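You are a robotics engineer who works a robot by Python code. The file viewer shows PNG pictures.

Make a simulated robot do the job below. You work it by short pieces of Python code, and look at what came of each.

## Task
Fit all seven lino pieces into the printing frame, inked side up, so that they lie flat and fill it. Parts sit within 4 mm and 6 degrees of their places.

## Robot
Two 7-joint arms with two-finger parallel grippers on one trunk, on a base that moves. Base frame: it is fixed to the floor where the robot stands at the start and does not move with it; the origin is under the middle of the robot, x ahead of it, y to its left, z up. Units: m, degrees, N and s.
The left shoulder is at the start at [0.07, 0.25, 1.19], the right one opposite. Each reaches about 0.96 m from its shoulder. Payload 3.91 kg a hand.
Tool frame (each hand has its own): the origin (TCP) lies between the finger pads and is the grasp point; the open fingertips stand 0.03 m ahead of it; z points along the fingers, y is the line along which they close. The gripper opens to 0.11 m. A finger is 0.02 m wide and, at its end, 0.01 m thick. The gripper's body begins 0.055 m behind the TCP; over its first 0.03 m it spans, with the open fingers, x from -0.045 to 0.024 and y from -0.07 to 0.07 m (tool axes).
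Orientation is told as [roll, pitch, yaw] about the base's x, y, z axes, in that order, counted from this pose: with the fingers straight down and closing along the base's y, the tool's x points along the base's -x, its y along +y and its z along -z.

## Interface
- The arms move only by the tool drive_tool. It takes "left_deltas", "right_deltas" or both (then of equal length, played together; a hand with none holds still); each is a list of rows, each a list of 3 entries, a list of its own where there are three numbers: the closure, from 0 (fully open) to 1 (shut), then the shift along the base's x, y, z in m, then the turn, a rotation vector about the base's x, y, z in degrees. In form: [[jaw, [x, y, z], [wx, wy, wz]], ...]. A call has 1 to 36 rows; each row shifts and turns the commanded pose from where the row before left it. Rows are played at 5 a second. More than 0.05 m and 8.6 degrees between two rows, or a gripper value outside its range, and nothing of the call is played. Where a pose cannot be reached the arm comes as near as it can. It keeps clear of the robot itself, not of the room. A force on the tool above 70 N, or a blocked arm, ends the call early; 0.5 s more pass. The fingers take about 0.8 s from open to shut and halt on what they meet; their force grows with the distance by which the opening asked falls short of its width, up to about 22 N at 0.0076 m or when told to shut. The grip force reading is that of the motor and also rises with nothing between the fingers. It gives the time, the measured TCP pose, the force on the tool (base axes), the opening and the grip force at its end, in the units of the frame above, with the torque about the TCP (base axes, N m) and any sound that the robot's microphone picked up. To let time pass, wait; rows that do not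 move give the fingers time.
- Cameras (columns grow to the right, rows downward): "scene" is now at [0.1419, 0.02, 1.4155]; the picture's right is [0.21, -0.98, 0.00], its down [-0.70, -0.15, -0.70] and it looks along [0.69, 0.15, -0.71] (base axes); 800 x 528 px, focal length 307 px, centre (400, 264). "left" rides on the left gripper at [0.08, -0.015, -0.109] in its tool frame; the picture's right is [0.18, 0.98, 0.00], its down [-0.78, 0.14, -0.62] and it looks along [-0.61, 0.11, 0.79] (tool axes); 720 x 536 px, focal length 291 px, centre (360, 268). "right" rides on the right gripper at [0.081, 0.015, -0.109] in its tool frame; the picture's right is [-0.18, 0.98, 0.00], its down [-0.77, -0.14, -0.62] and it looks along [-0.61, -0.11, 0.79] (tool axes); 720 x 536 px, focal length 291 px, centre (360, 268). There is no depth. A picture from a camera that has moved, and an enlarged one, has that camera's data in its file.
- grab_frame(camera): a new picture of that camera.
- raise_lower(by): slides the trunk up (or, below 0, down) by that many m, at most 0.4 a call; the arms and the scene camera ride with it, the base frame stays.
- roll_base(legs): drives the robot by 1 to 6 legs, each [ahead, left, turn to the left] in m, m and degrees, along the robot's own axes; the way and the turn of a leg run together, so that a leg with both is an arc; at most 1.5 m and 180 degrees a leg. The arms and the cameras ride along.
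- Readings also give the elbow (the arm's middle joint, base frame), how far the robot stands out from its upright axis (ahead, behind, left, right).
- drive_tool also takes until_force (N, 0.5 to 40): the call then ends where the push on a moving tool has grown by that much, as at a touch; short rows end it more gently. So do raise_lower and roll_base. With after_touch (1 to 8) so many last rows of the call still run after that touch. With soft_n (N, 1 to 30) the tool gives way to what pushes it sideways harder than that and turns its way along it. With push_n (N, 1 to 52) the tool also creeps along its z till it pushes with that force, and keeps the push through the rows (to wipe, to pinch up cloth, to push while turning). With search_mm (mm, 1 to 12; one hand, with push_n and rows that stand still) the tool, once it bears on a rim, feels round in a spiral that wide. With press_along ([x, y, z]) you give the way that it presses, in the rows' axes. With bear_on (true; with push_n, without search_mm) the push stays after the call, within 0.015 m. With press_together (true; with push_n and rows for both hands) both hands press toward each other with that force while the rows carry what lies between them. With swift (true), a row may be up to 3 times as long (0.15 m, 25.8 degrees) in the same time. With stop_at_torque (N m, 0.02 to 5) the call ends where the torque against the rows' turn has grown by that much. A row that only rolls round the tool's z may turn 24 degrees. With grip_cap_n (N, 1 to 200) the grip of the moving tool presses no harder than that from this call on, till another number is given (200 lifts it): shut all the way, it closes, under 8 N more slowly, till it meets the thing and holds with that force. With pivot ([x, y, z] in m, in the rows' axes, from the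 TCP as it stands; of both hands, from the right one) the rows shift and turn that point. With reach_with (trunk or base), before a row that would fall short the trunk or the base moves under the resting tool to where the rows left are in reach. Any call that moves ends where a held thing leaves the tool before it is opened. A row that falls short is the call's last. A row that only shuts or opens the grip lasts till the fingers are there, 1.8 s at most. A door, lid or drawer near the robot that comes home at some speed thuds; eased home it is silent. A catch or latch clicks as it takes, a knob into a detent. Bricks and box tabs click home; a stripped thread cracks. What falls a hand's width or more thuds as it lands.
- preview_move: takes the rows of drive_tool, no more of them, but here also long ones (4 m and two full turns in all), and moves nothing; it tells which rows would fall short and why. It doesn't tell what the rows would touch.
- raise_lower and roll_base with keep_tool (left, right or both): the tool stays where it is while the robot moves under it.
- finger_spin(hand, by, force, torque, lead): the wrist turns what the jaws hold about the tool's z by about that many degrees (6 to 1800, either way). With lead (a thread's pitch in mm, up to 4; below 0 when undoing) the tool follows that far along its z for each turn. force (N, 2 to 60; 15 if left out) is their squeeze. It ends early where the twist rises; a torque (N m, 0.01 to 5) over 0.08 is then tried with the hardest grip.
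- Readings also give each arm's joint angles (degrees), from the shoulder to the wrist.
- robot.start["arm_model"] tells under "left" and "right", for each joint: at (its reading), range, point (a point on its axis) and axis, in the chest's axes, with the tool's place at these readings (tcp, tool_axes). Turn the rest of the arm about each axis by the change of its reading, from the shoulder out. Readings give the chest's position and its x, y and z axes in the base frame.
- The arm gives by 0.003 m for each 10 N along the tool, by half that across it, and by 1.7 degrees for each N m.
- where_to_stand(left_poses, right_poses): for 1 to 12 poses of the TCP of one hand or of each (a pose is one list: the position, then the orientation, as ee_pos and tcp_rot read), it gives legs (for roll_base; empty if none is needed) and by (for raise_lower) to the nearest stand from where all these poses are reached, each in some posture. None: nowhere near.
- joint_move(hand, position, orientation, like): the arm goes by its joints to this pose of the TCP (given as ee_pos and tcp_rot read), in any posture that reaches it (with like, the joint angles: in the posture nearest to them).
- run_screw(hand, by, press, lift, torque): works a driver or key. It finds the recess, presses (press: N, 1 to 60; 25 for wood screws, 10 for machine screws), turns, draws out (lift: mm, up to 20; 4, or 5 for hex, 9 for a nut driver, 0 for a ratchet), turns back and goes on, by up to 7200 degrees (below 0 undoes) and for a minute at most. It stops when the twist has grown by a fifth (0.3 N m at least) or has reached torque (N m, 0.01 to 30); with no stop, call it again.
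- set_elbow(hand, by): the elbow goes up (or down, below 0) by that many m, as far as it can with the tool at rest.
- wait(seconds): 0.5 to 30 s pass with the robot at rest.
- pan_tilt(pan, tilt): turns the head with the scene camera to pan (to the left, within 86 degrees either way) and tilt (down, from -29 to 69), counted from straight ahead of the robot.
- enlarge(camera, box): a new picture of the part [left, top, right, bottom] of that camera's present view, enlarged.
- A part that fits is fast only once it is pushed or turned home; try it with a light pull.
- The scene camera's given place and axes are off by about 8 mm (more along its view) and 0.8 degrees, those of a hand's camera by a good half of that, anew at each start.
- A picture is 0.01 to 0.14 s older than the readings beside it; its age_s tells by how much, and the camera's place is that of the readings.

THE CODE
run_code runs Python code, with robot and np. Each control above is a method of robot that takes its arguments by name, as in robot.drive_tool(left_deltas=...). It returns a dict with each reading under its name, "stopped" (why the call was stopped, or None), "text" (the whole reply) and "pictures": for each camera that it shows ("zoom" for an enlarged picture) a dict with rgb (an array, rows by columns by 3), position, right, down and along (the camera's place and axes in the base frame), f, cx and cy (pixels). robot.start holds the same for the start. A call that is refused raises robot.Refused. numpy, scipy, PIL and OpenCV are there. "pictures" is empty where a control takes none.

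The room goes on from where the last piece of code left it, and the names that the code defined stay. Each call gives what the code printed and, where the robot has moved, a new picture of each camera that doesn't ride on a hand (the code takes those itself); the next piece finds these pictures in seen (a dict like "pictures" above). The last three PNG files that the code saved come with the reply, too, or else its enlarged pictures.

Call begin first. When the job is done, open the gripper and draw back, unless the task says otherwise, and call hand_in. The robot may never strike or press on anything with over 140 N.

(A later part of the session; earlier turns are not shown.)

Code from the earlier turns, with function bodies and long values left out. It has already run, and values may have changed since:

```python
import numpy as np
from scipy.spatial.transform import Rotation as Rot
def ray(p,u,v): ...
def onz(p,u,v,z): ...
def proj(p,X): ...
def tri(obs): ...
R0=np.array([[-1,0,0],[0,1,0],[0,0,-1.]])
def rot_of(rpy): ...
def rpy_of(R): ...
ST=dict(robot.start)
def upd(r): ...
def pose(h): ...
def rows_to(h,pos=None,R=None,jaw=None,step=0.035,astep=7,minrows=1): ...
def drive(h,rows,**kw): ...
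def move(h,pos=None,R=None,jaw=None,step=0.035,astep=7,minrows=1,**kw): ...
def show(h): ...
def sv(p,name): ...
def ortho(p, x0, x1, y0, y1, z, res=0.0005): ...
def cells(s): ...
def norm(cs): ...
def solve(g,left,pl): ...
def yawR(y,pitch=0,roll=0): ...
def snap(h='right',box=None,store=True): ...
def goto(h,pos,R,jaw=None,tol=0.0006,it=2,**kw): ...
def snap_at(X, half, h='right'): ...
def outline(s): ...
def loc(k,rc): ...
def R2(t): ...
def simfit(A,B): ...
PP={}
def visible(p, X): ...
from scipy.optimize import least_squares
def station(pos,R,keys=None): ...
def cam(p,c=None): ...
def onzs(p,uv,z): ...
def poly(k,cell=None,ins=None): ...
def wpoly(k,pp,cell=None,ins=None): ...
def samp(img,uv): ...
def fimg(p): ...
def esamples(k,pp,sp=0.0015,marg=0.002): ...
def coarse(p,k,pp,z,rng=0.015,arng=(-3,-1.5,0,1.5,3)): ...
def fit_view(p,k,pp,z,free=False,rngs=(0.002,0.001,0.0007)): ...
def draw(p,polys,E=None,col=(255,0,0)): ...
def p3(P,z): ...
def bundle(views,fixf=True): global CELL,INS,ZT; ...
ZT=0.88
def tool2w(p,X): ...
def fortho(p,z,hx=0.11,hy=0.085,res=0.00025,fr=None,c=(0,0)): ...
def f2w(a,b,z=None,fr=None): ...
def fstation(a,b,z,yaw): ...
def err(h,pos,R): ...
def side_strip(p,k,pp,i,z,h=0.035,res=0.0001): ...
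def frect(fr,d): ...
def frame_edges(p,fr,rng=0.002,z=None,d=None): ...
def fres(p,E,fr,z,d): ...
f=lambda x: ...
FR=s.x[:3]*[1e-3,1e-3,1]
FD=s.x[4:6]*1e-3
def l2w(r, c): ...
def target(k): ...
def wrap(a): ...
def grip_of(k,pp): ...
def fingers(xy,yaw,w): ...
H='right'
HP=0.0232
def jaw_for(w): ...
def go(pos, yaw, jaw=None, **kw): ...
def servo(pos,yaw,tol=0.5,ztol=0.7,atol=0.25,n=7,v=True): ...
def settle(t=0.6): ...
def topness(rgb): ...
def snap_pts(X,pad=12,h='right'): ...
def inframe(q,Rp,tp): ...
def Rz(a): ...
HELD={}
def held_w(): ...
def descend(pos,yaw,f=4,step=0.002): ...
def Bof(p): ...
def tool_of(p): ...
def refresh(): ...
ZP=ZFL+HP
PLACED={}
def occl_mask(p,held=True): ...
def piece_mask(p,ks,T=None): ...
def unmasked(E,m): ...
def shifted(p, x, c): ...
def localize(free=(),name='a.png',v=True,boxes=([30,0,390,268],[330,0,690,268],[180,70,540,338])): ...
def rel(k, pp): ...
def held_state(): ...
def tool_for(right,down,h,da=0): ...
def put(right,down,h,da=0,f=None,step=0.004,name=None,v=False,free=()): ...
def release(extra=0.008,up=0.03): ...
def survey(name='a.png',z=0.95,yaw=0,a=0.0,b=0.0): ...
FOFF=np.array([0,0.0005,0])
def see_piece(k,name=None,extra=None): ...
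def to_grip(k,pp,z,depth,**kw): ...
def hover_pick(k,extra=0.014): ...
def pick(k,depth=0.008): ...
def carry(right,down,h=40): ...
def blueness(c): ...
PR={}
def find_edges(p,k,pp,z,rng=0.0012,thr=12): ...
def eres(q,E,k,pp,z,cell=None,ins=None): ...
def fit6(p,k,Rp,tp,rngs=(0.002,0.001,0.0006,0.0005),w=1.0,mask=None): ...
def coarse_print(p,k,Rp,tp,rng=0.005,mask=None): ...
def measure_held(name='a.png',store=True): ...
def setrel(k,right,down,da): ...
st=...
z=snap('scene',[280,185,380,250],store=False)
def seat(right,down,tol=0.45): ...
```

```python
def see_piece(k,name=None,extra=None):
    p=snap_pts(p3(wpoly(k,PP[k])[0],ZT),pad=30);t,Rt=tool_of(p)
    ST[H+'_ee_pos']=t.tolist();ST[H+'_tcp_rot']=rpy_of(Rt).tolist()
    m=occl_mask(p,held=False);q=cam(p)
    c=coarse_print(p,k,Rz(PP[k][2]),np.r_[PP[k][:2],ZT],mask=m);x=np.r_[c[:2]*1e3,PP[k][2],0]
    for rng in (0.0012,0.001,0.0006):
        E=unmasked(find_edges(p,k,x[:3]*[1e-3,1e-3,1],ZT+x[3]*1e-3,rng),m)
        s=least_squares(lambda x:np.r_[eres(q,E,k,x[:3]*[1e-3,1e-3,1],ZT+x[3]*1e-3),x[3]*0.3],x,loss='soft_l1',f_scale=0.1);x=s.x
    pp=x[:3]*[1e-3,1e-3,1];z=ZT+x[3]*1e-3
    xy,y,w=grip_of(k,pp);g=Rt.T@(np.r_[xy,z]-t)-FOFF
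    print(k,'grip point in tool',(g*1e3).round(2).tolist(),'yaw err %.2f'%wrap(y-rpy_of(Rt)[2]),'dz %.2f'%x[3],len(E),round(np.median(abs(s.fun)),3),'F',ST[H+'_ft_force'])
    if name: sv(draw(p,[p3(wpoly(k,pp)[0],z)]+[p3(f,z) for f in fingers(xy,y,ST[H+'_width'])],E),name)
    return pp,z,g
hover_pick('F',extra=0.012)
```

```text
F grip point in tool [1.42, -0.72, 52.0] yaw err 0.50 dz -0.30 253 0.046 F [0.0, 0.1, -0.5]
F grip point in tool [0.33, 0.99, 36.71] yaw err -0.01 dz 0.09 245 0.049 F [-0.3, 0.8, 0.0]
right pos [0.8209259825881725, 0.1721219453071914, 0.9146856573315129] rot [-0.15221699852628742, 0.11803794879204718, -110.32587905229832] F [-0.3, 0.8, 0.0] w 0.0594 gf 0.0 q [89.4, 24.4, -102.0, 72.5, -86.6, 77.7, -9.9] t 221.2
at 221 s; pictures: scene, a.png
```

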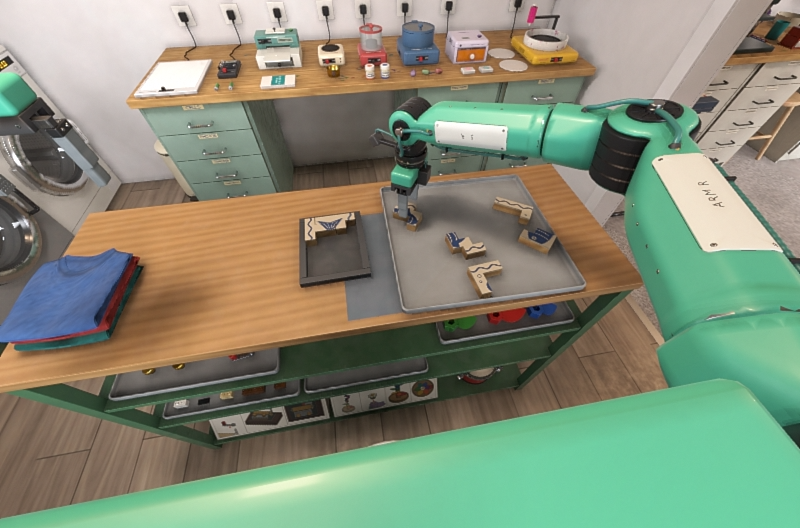

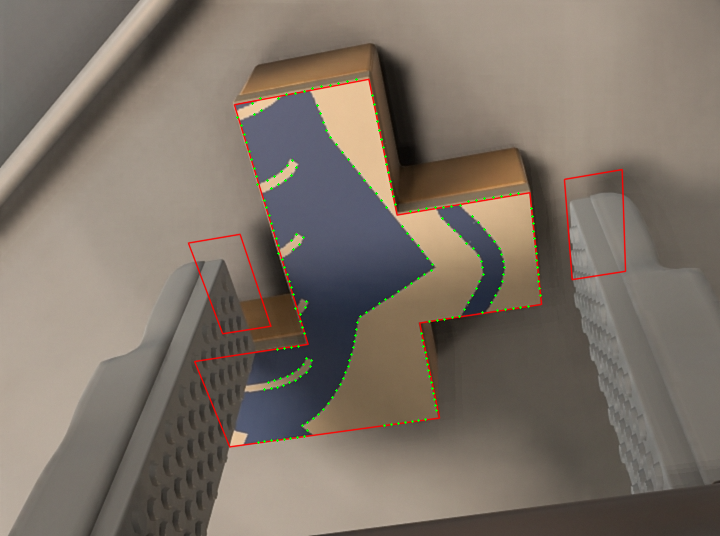

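```python
if pick('F'):
    carry(-2.5,2.5)
    put(-2.5,2.5,28,name='a.png',v=True)
```

```text
F grip point in tool [0.32, 1.0, 36.73] yaw err -0.00 dz 0.07 245 0.045 F [-0.3, 0.8, 0.0]
F grip point in tool [0.05, -0.88, 24.63] yaw err 0.03 dz -0.18 236 0.053 F [-0.6, 0.0, -0.6]
F grip point in tool [0.16, 0.26, 24.01] yaw err -0.01 dz 0.94 239 0.055 F [0.0, 0.1, -0.7]
width 0.0467 grip 21.5 [-0.6, 0.0, 0.1]
held fit: d [-0.03  0.05  0.13] turn [ 0.02  0.1  -0.07] n 173 0.034 | in tool [ -7.48 -11.29  23.79] [6.000e-02 5.600e-01 8.992e+01]
loc [ 1.51 -0.02 -0.33  0.01] frame pts [81  9 48  0] pieces {'Y': (51, [-0.17, 0.29, 0.18]), 'T': (128, [-0.3, -0.0, -0.04])} med 0.053
held F off(right,down,deg) [-0.87  2.87  0.06] bottom above floor 38.5 tilt [0.04 0.24] F [0.6, -0.3, -0.7]
held fit: d [ 0.03  0.   -0.1 ] turn [-0.07  0.18 -0.  ] n 174 0.061 | in tool [ -7.5  -11.29  23.89] [ 0.26  0.58 89.92]
held F off(right,down,deg) [-0.85  2.87  0.06] bottom above floor 38.4 tilt [0.23 0.26] F [0.6, -0.3, -0.7]
loc [ 1.25  1.27 -0.41  0.03] frame pts [80 10 48  0] pieces {'Y': (59, [-0.33, 0.12, 0.18]), 'T': (129, [-0.13, -0.02, 0.19])} med 0.083
held F off(right,down,deg) [-3.15  1.86 -0.  ] bottom above floor 28.4 tilt [-0.18  0.01] F [-0.4, 0.2, -0.2]
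at 237 s; pictures: scene, b.png, a.png
```

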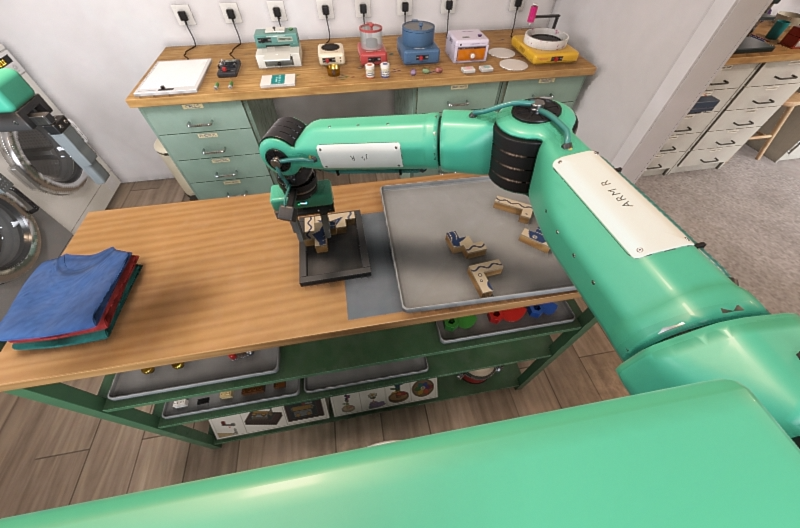

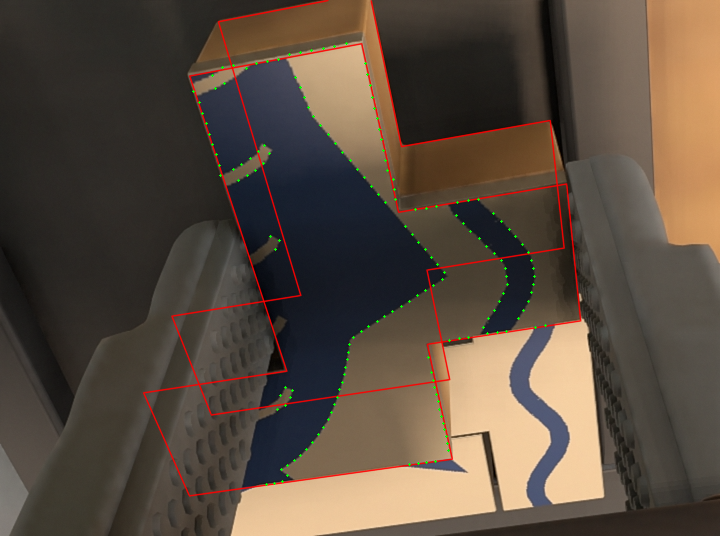

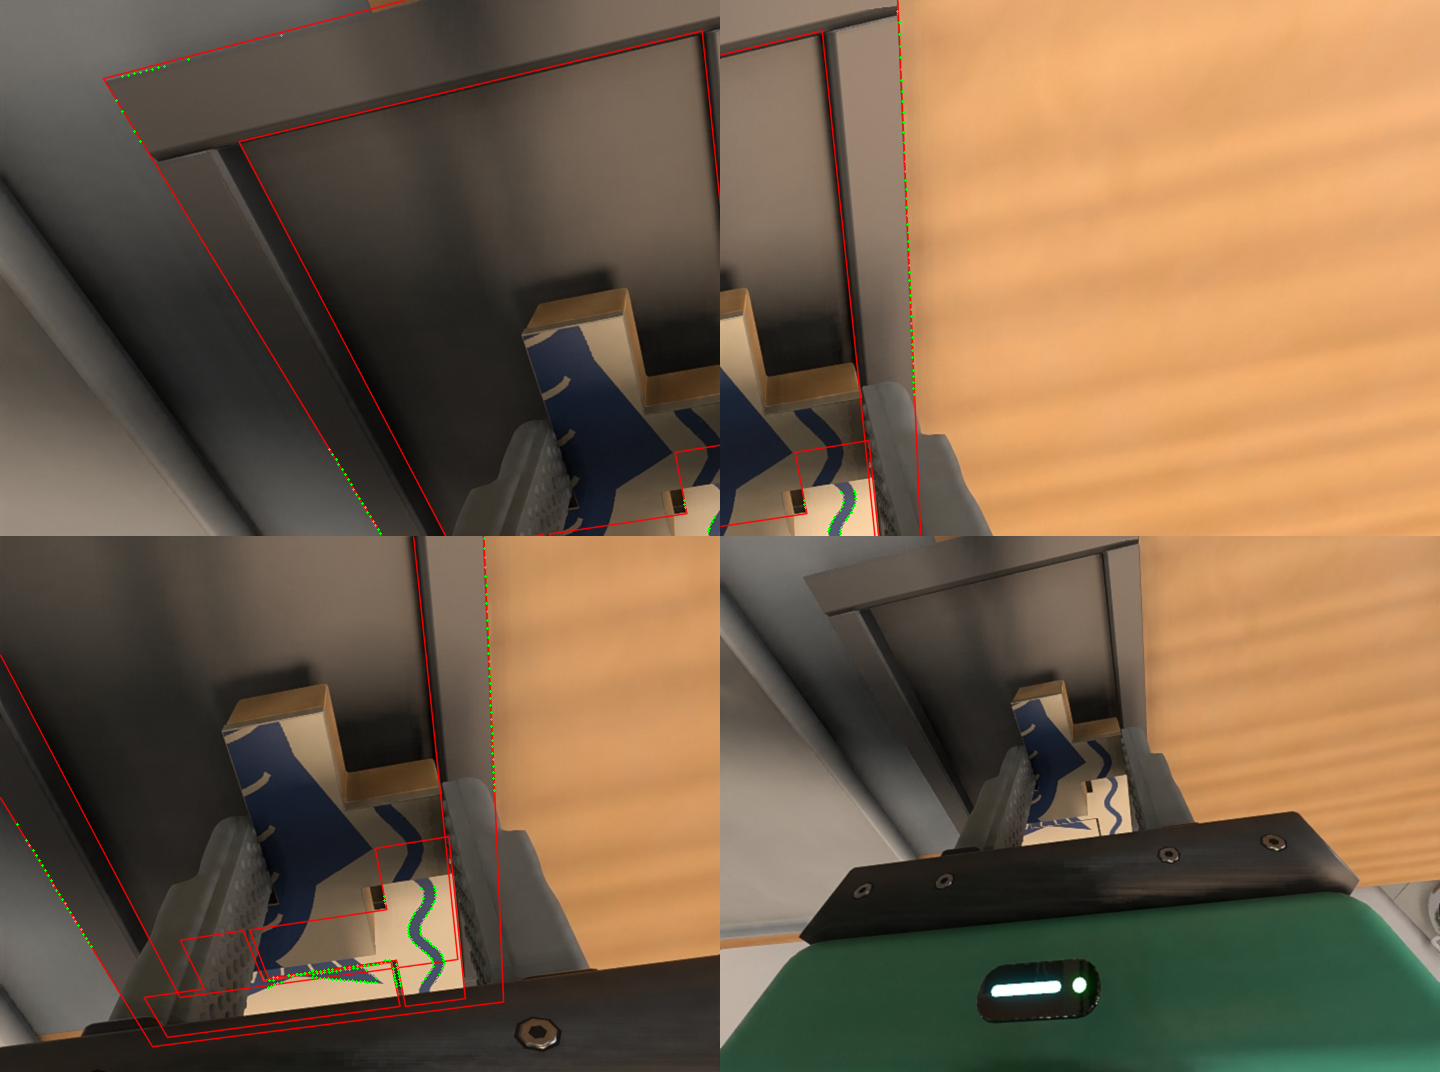

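```python
st=put(-2.5,2.3,16,f=3,step=0.002)
if not st: st=put(-2,2,3,f=3,step=0.002)
if not st:
    put(0,0,2.5,f=3,step=0.001)
    seat(0.7,-0.5)
    release();survey(a=0.02)
```

```text
held F off(right,down,deg) [-3.03  1.45 -0.09] bottom above floor 15.7 tilt [-0.17 -0.05] F [-0.7, 0.8, -0.6]
held F off(right,down,deg) [-1.66  1.81  0.02] bottom above floor 2.9 tilt [ 0.33 -0.13] F [-0.4, -0.2, -1.0]
held F off(right,down,deg) [0.38 0.97 0.08] bottom above floor 2.5 tilt [-0.01 -0.02] F [-0.7, 0.0, -0.5]
held F off(right,down,deg) [ 0.78 -0.64  0.01] bottom above floor 1.0 tilt [-0.03 -0.05] F [0.4, 0.6, -0.4]
STOPPED stopped in row 4 (right hand): the force on the tool changed by as much as was asked; the commanded pose now lies on the row's line, as far along as the tool got
held F off(right,down,deg) [ 1.34 -0.88  0.03] bottom above floor -0.6 tilt [-0.03  0.16] F [0.3, -0.8, -0.3]
held F off(right,down,deg) [ 0.42 -0.84  0.01] bottom above floor 0.6 tilt [-0.07  0.03] F [-0.3, 0.1, -0.6]
open 0.0551 [0.3, -0.2, 0.6] []
Y [0.9  0.53 0.09]
T [ 0.83 -0.76 -0.08]
F [ 0.85 -0.9   0.03]
at 254 s; pictures: scene, a.png
```

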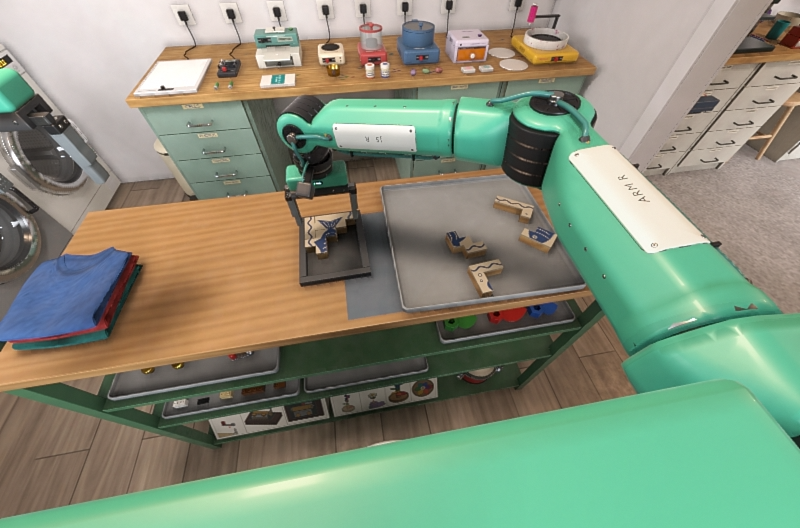

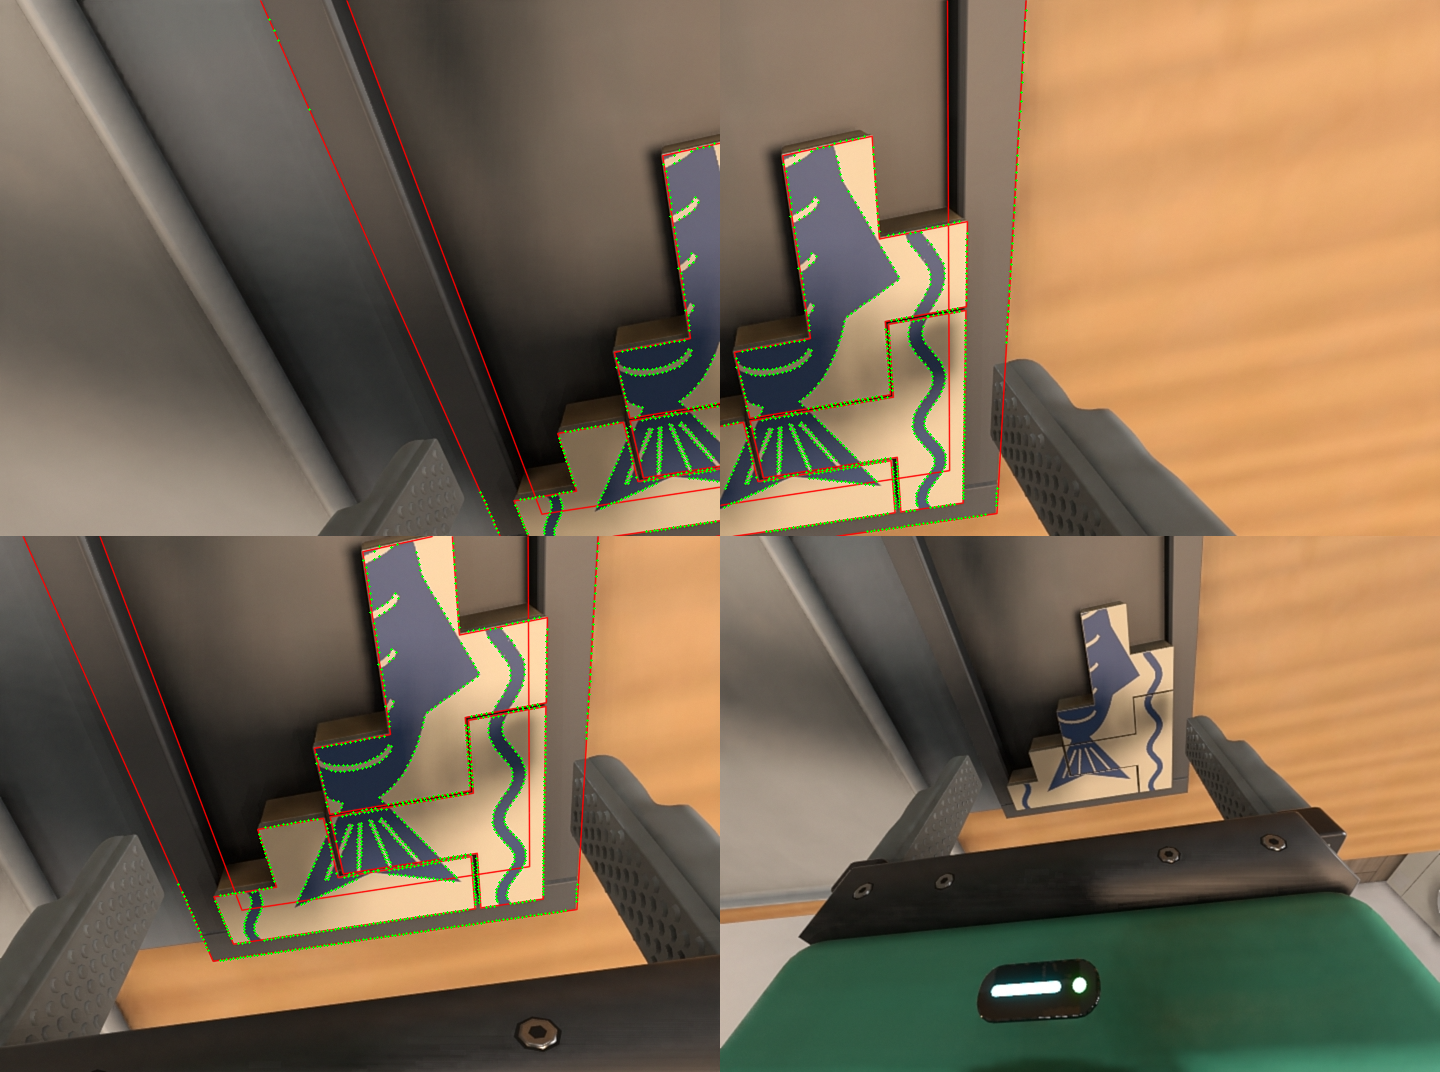

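```python
hover_pick('W',extra=0.012)
```

```text
W grip point in tool [-2.04, -0.83, 52.23] yaw err 0.35 dz 0.67 322 0.084 F [-1.4, -1.2, -1.0]
W grip point in tool [-0.58, 0.23, 35.97] yaw err -0.18 dz -0.16 322 0.08 F [0.1, 0.2, 0.1]
right pos [0.7051985185998476, 0.029016406589960908, 0.9136911791204784] rot [0.5256245053693428, 0.14000832793791973, -71.39229924260263] F [0.1, 0.2, 0.1] w 0.059 gf 0.0 q [88.6, 50.4, -101.6, 106.1, -94.9, 77.6, -40.3] t 262.2
at 262 s; pictures: scene, a.png
```

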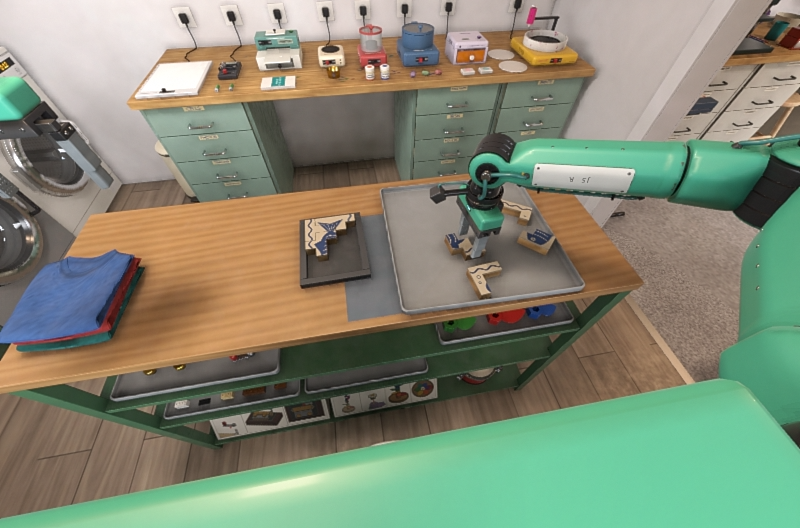

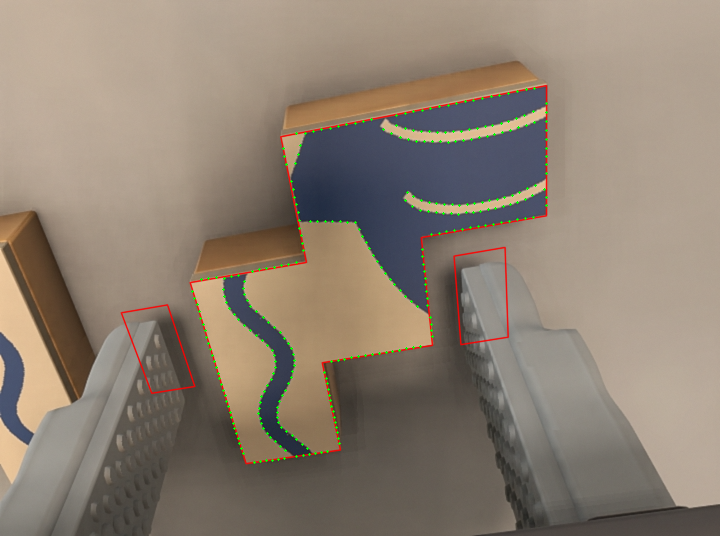

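```python
if pick('W'):
    carry(-2.2,2.5)
    put(-2.2,2.5,28,name='a.png',v=True)
```

```text
W grip point in tool [-0.56, 0.22, 35.95] yaw err -0.20 dz -0.13 322 0.081 F [0.1, 0.2, 0.1]
W grip point in tool [-0.78, -0.91, 24.36] yaw err -0.22 dz 1.28 314 0.074 F [-0.1, -0.1, 0.7]
W grip point in tool [-0.51, 0.3, 24.53] yaw err 0.29 dz 0.35 313 0.073 F [-0.3, 0.0, 0.6]
width 0.0469 grip 22.0 [0.9, -0.5, -0.1]
held fit: d [-0.24  0.07  0.84] turn [ 0.29  1.23 -0.58] n 260 0.047 | in tool [ 6.86  7.76 23.7 ] [ 0.46  0.96 89.71]
loc [ 0.83 -0.22  0.37  0.03] frame pts [99  0  8 53] pieces {'Y': (107, [0.13, 0.18, 0.23]), 'T': (434, [-0.08, 0.16, -0.06]), 'F': (357, [-0.08, 0.09, -0.07])} med 0.057
held W off(right,down,deg) [-1.63  2.86 -0.02] bottom above floor 41.4 tilt [-0.05 -0.05] F [-0.6, 0.2, 0.0]
held fit: d [ 0.09 -0.03 -0.28] turn [ 0.1  -0.21 -0.04] n 243 0.048 | in tool [ 6.78  7.7  23.98] [ 0.23  0.91 89.67]
held W off(right,down,deg) [-1.55  2.95 -0.05] bottom above floor 41.1 tilt [-0.27 -0.09] F [-0.6, 0.2, 0.0]
loc [ 0.84  0.17 -0.8  -0.04] frame pts [80  0  3 65] pieces {'Y': (129, [-0.06, 0.1, 0.19]), 'T': (417, [-0.18, 0.05, -0.21]), 'F': (348, [-0.24, 0.12, -0.17])} med 0.07
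held W off(right,down,deg) [-2.3   2.93 -0.24] bottom above floor 26.3 tilt [-0.36 -0.  ] F [0.7, -0.2, -0.9]
at 277 s; pictures: scene, b.png, a.png
```

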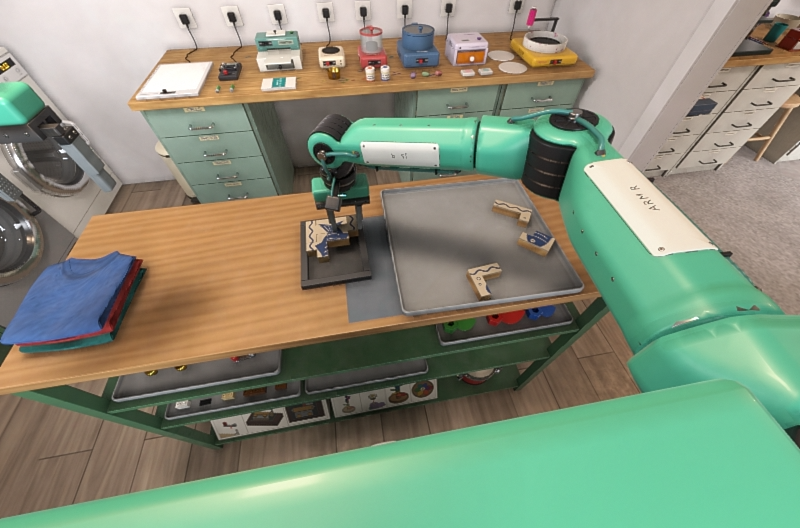

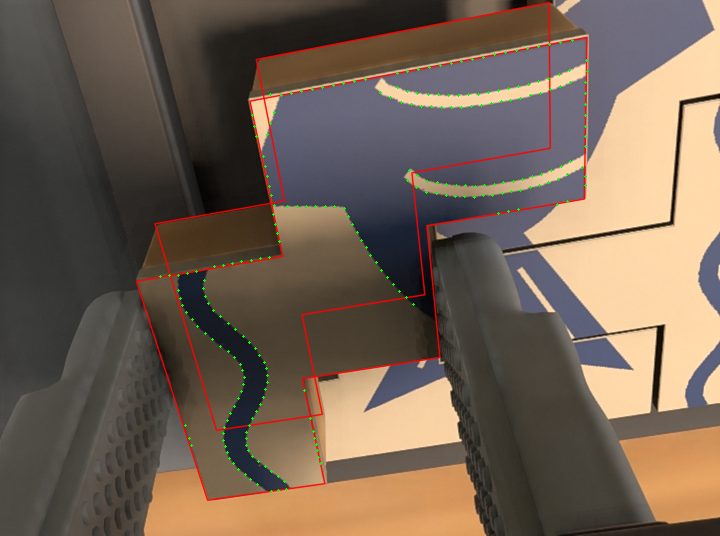

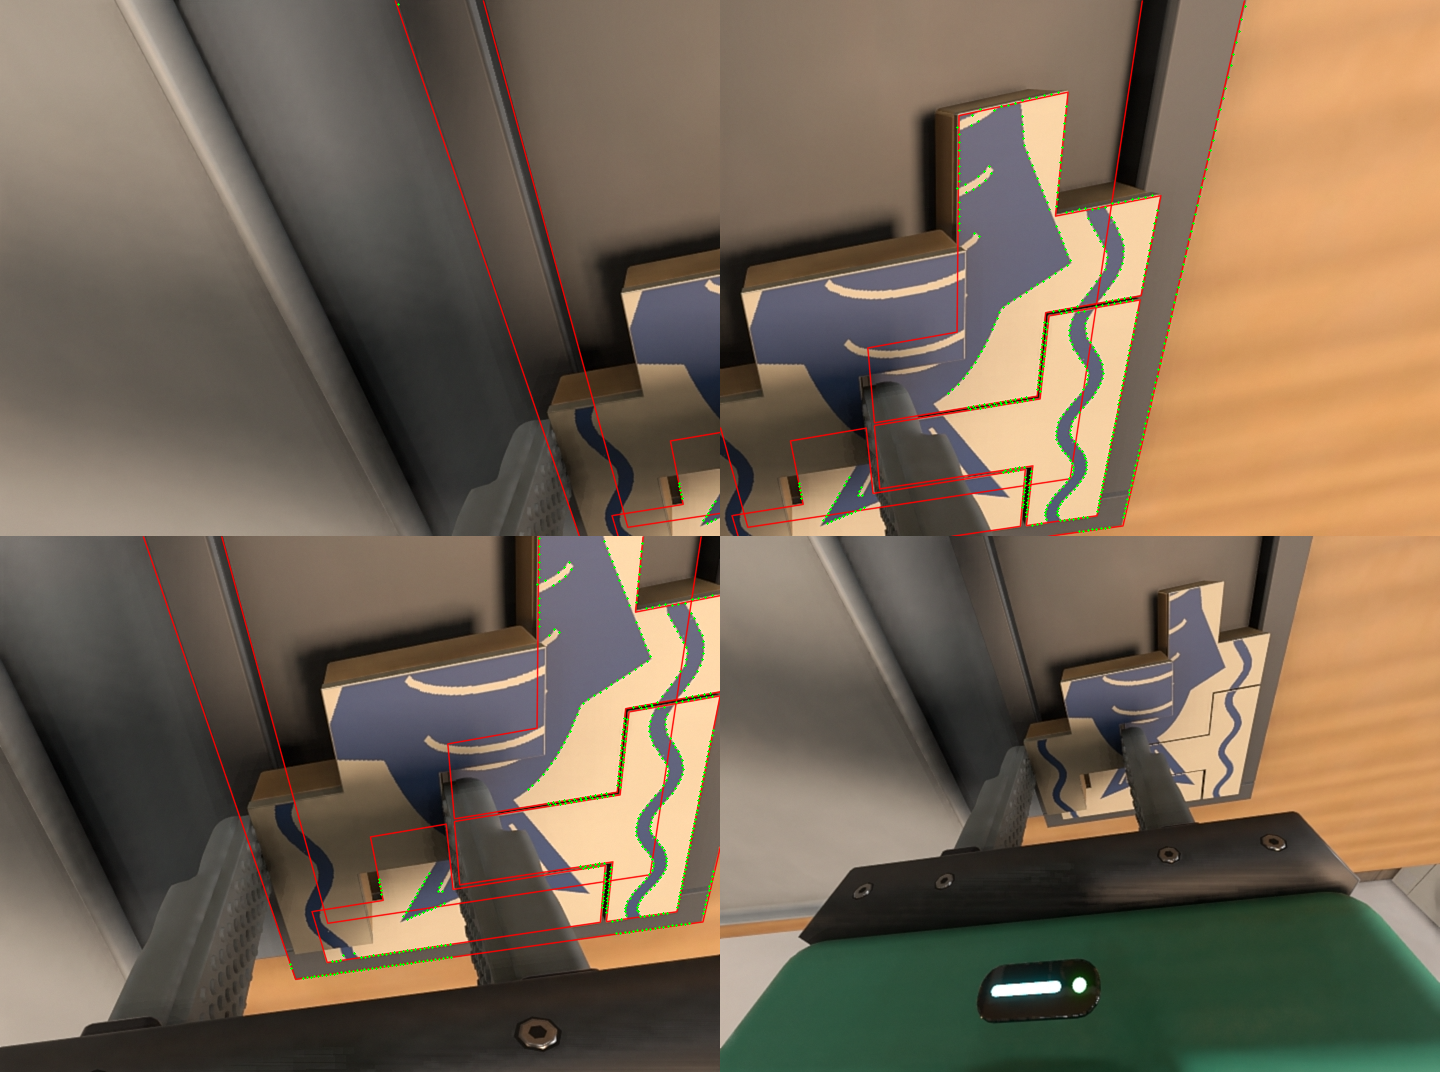

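```python
st=put(-1.8,2.4,16,f=3,step=0.002)
if not st: st=put(-0.8,0.6,14.5,f=3,step=0.001)
if not st: st=put(-0.5,0.5,9,f=3,step=0.0015)
if not st: st=put(0.7,0.4,7.6,f=3,step=0.001,name='a.png')
z=snap('scene',[290,195,390,262],store=False);sv(z,'b.png')
```

```text
held W off(right,down,deg) [-1.96  1.45  0.23] bottom above floor 18.1 tilt [-0.01  0.1 ] F [0.3, 0.8, -0.4]
held W off(right,down,deg) [-0.56  1.17  0.21] bottom above floor 14.2 tilt [0.03 0.04] F [-0.7, -0.4, -0.4]
held W off(right,down,deg) [-0.81  0.86  0.18] bottom above floor 10.3 tilt [ 0.03 -0.03] F [0.8, 2.0, 1.0]
held W off(right,down,deg) [ 0.72  0.54 -0.32] bottom above floor 6.9 tilt [ 0.14 -0.02] F [0.1, -0.6, -0.6]
at 285 s; pictures: scene, a.png, b.png
```

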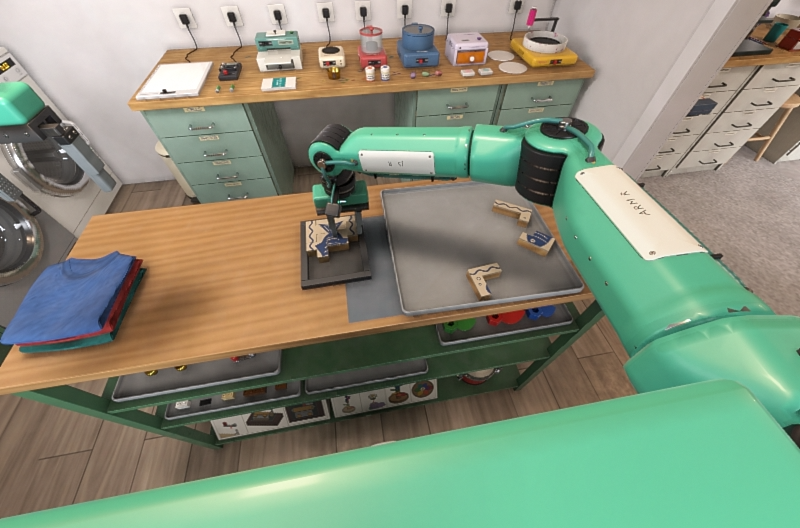

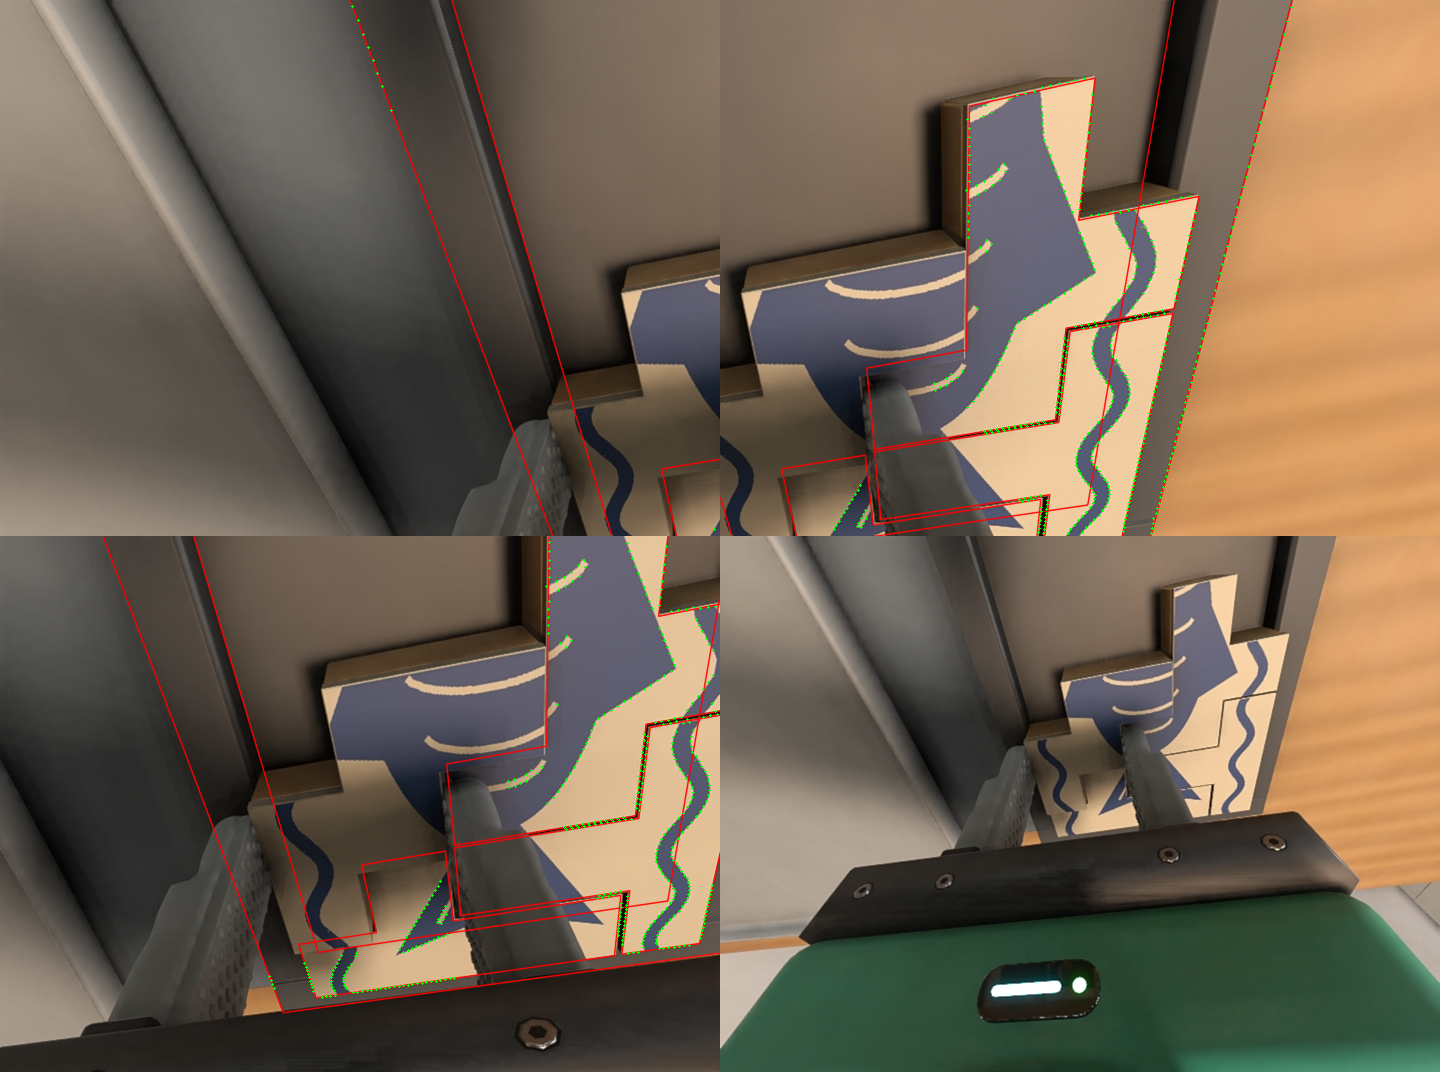

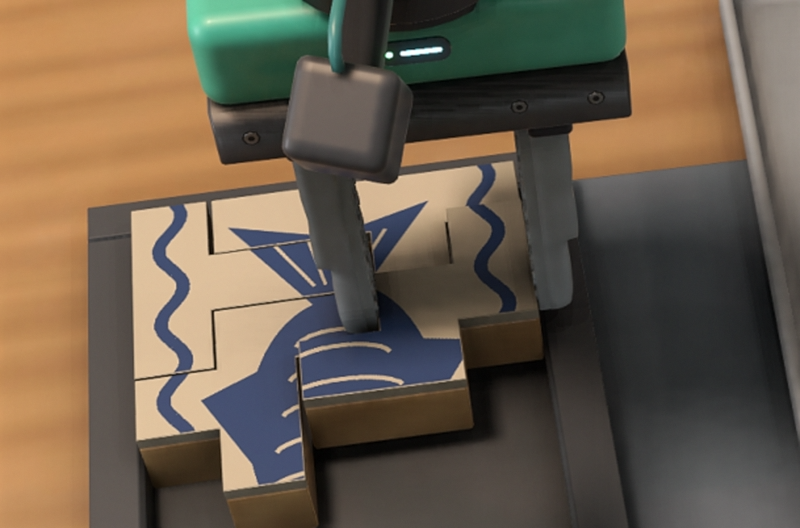

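```python
release(extra=0.006);survey(a=0.02)
def flatness():
    out={}
    p=snap_pts(p3(frect(FR,FD-0.03)[0],ZP),pad=5);m=occl_mask(p,held=False)
    for k in PLACED:
        pp=PLACED[k];t6=coarse_print(p,k,Rz(pp[2]),np.r_[pp[:2],ZP],rng=0.002,mask=m)
        R6,t6,E,md=fit6(p,k,Rz(pp[2]),t6,rngs=(0.001,0.0008,0.0005,0.0005),mask=m,w=0.2)
        print(k,'dz %.2f'%((t6[2]-ZP)*1e3),'tilt',Rot.from_matrix(R6@Rz(-pp[2])).as_rotvec(degrees=True)[:2].round(2),len(E),round(md,3))
flatness()
```

```text
open 0.053 [-0.3, -0.3, 0.0] []
Y [0.89 0.53 0.05]
T [ 0.84 -0.73 -0.11]
F [ 0.92 -0.87  0.08]
W [ 0.93 -0.08 -0.1 ]
Y dz 1.97 tilt [-0.17 -0.13] 241 0.066
T dz 1.29 tilt [-0.64 -0.44] 344 0.052
F dz 1.07 tilt [-0.85  0.17] 276 0.053
W dz 0.44 tilt [-0.8  -0.22] 297 0.057
at 291 s; pictures: scene, a.png
```

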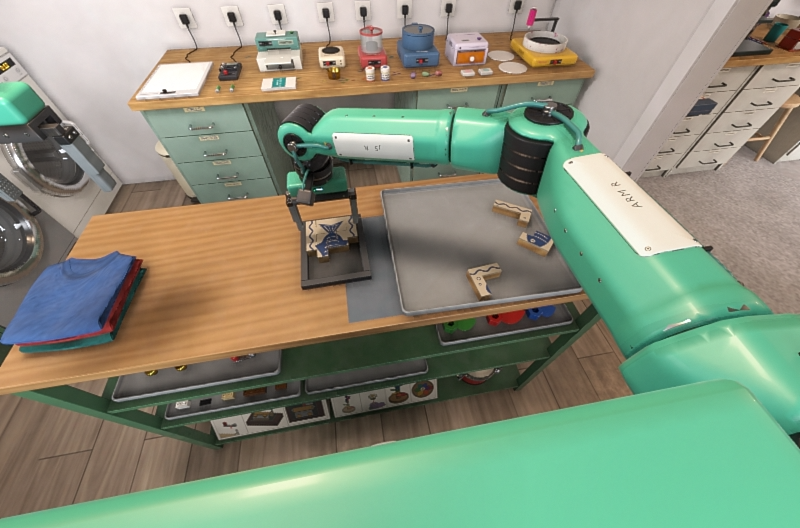

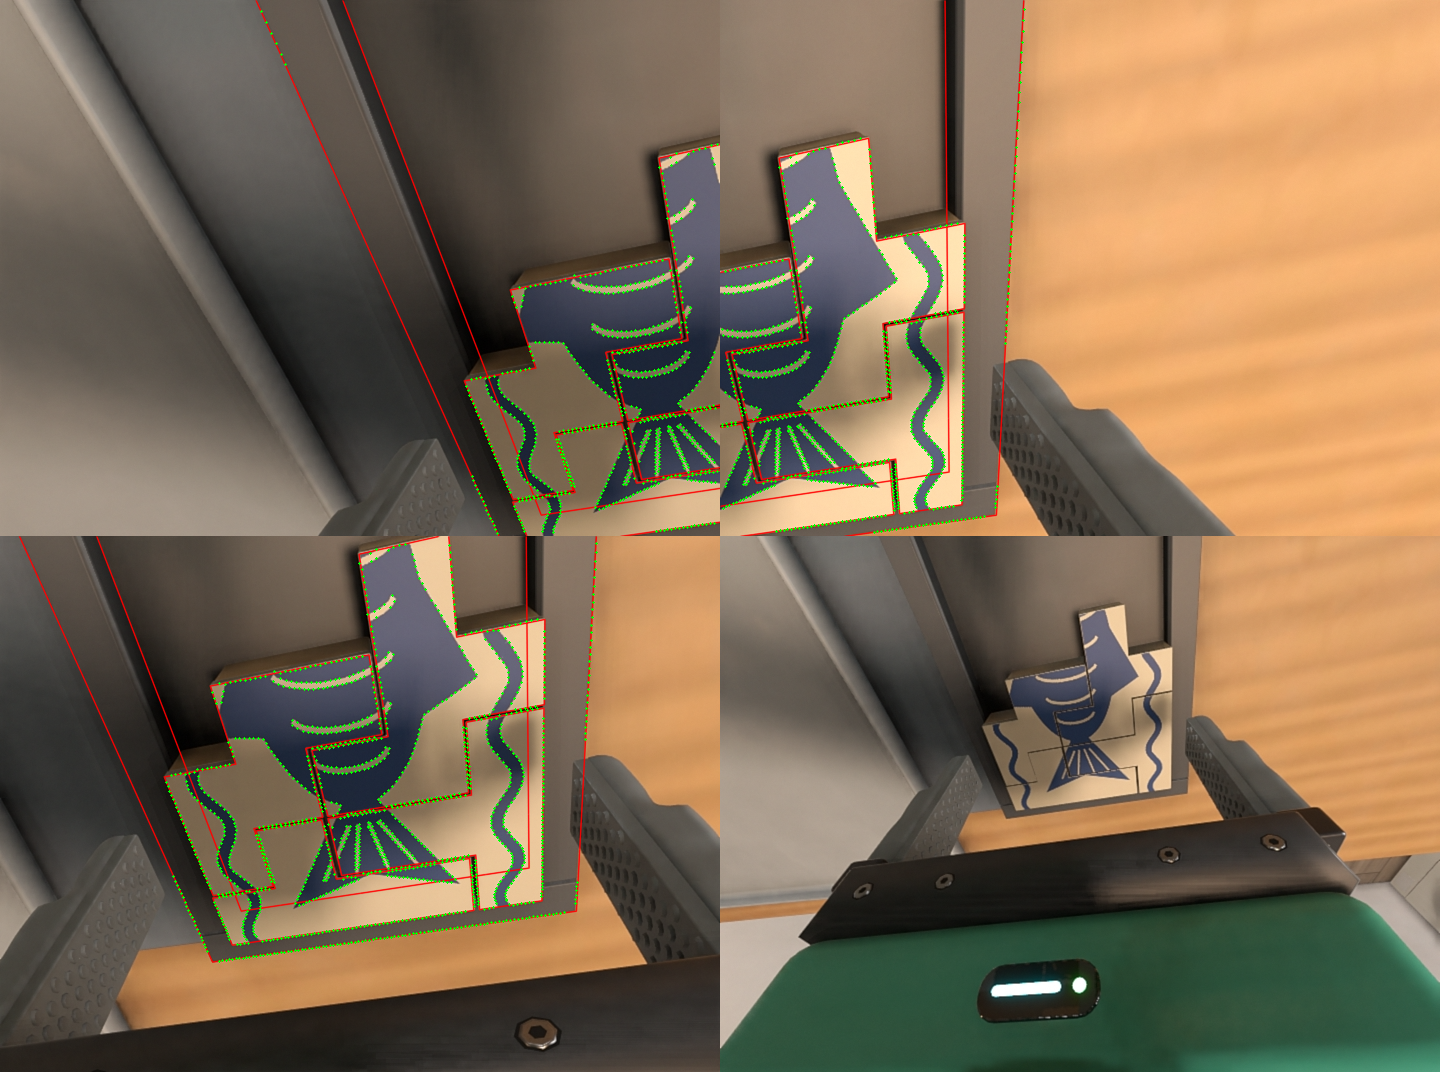

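```python
hover_pick('P',extra=0.011)
p=snap('right',[160,100,560,330],store=False);sv(p,'b.png')
```

```text
P grip point in tool [0.66, 0.31, 52.91] yaw err 0.42 dz 1.66 278 0.118 F [-0.3, 0.1, -0.5]
P grip point in tool [0.04, 1.22, 36.9] yaw err -0.05 dz -0.02 279 0.127 F [-0.1, 0.2, -0.6]
right pos [0.7323201679906254, -0.13306241810942637, 0.9147560948277759] rot [0.0012760079431722794, -0.31583900887484445, -33.22874853467781] F [-0.1, 0.2, -0.6] w 0.0818 gf 0.1 q [81.2, 67.1, -92.6, 101.5, -96.0, 80.0, -99.8] t 299.5
at 299 s; pictures: scene, a.png, b.png
```

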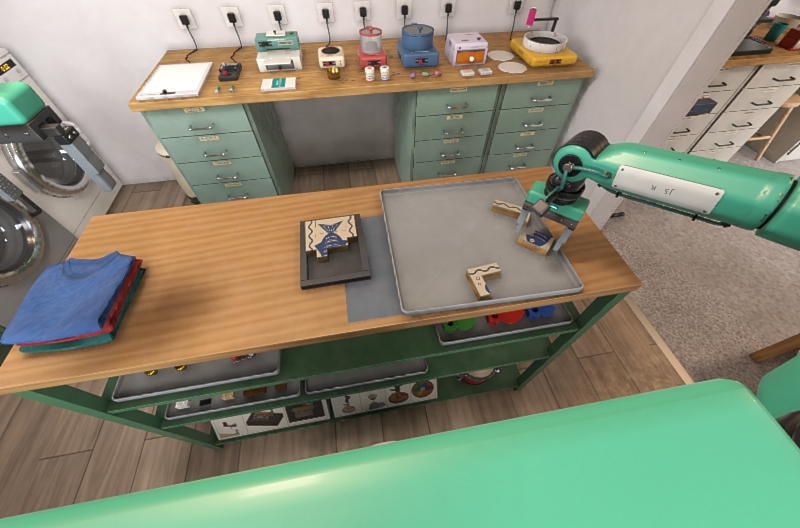

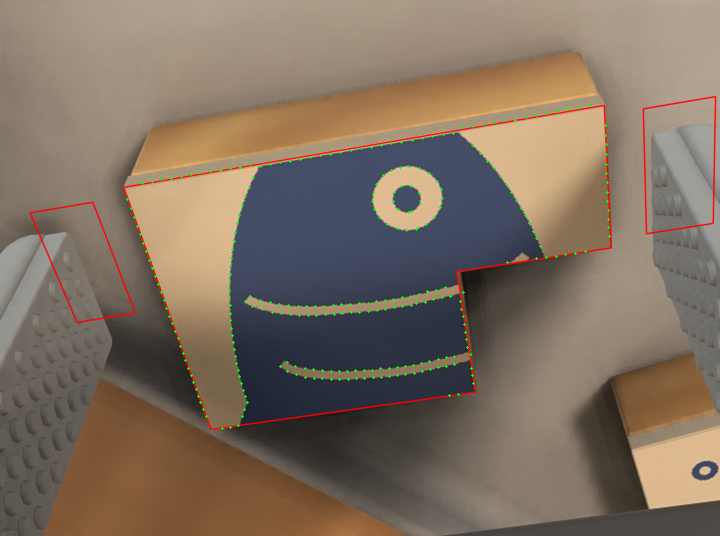

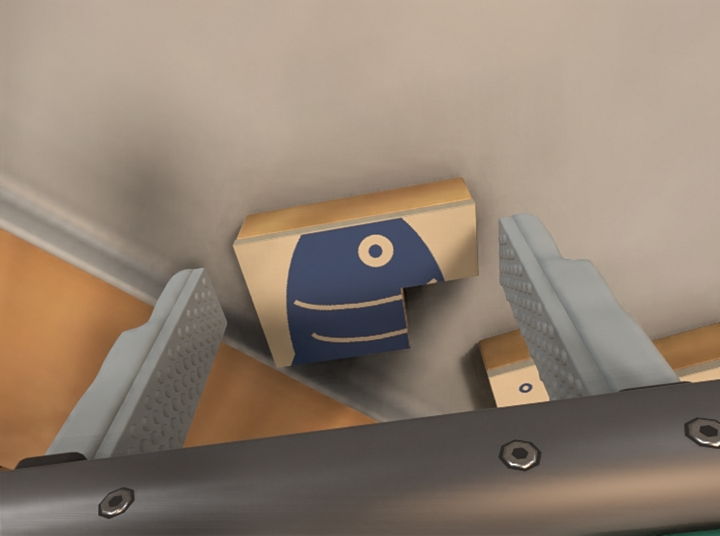

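```python
def measure_held(name='a.png',store=True):
    refresh();k=HELD['k'];Rp,tp=held_w()
    p=snap_pts(p3(poly(k)[0],0)@Rp.T+tp);t,Rt=tool_of(p);Rp,tp=Rt@HELD['R'],t+Rt@HELD['t'];mk=occl_mask(p,held=False)
    R6,t6=Rp,coarse_print(p,k,Rp,tp,mask=mk)
    for i in range(2): R6,t6,E,m=fit6(p,k,R6,t6,rngs=(0.001,0.0008,0.0005),mask=mk,w=0.5)
    ch=Rot.from_matrix(R6@Rp.T).as_rotvec(degrees=True)
    print('held fit: d',((t6-tp)*1e3).round(2),'turn',ch.round(2),'n',len(E),round(m,3),'| in tool',(Rt.T@(t6-t)*1e3).round(2),Rot.from_matrix(R0@Rt.T@R6).as_euler('xyz',degrees=True).round(2))
    if name: sv(draw(p,[p3(poly(k)[0],0)@R6.T+t6,p3(poly(k)[0],-HP)@R6.T+t6],E),name)
    if np.linalg.norm(ch)>3 or m>0.16: raise RuntimeError('doubtful fit')
    if store: HELD['R']=Rt.T@R6;HELD['t']=Rt.T@(t6-t)
if pick('P'):
    carry(-2.5,2.2)
    put(-2.5,2.2,28,name='a.png',v=True)
```

```text
P grip point in tool [-0.02, 1.22, 36.96] yaw err -0.06 dz -0.08 279 0.124 F [-0.1, 0.2, -0.6]
P grip point in tool [0.02, 0.24, 25.24] yaw err -0.09 dz 0.48 279 0.119 F [0.7, -0.3, -0.5]
P grip point in tool [-0.62, -0.64, 23.96] yaw err -0.07 dz -0.00 277 0.117 F [0.1, 0.0, 0.2]
P grip point in tool [-0.07, 0.19, 23.99] yaw err -0.07 dz 0.31 277 0.118 F [0.1, -0.7, 0.2]
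width 0.0707 grip 21.7 [0.5, 0.9, -0.2]
held fit: d [ 0.32 -0.14 -0.18] turn [-0.36  0.84 -0.23] n 266 0.073 | in tool [-10.01  -4.06  24.15] [-0.8   0.41 -0.3 ]
loc [1.77 0.16 0.35 0.05] frame pts [66  0  3  0] pieces {'Y': (16, [0.02, 0.07, -0.01]), 'T': (58, [-0.1, -0.08, 0.07]), 'F': (142, [-0.17, -0.15, 0.06]), 'W': (72, [-0.0, -0.18, 0.12])} med 0.068
held P off(right,down,deg) [-2.16  0.97  0.15] bottom above floor 40.7 tilt [ 0.12 -0.08] F [-0.6, 0.8, -0.3]
held fit: d [ 0.07 -0.02 -0.15] turn [-0.1  -0.14 -0.16] n 259 0.071 | in tool [-10.07  -4.09  24.3 ] [-0.94  0.29 -0.46]
held P off(right,down,deg) [-2.08  1.   -0.01] bottom above floor 40.6 tilt [-0.01 -0.2 ] F [-0.6, 0.8, -0.3]
loc [ 0.36 -0.26 -1.44  0.13] frame pts [66  0  0  0] pieces {'Y': (0, [-0.0, -0.0, -0.0]), 'T': (10, [0.01, -0.06, 0.03]), 'F': (141, [-0.1, -0.14, 0.13]), 'W': (94, [0.17, -0.36, -0.1])} med 0.08
held P off(right,down,deg) [-2.51  3.36  0.09] bottom above floor 28.9 tilt [0.06 0.16] F [0.5, 0.6, -0.8]
at 317 s; pictures: scene, b.png, a.png
```

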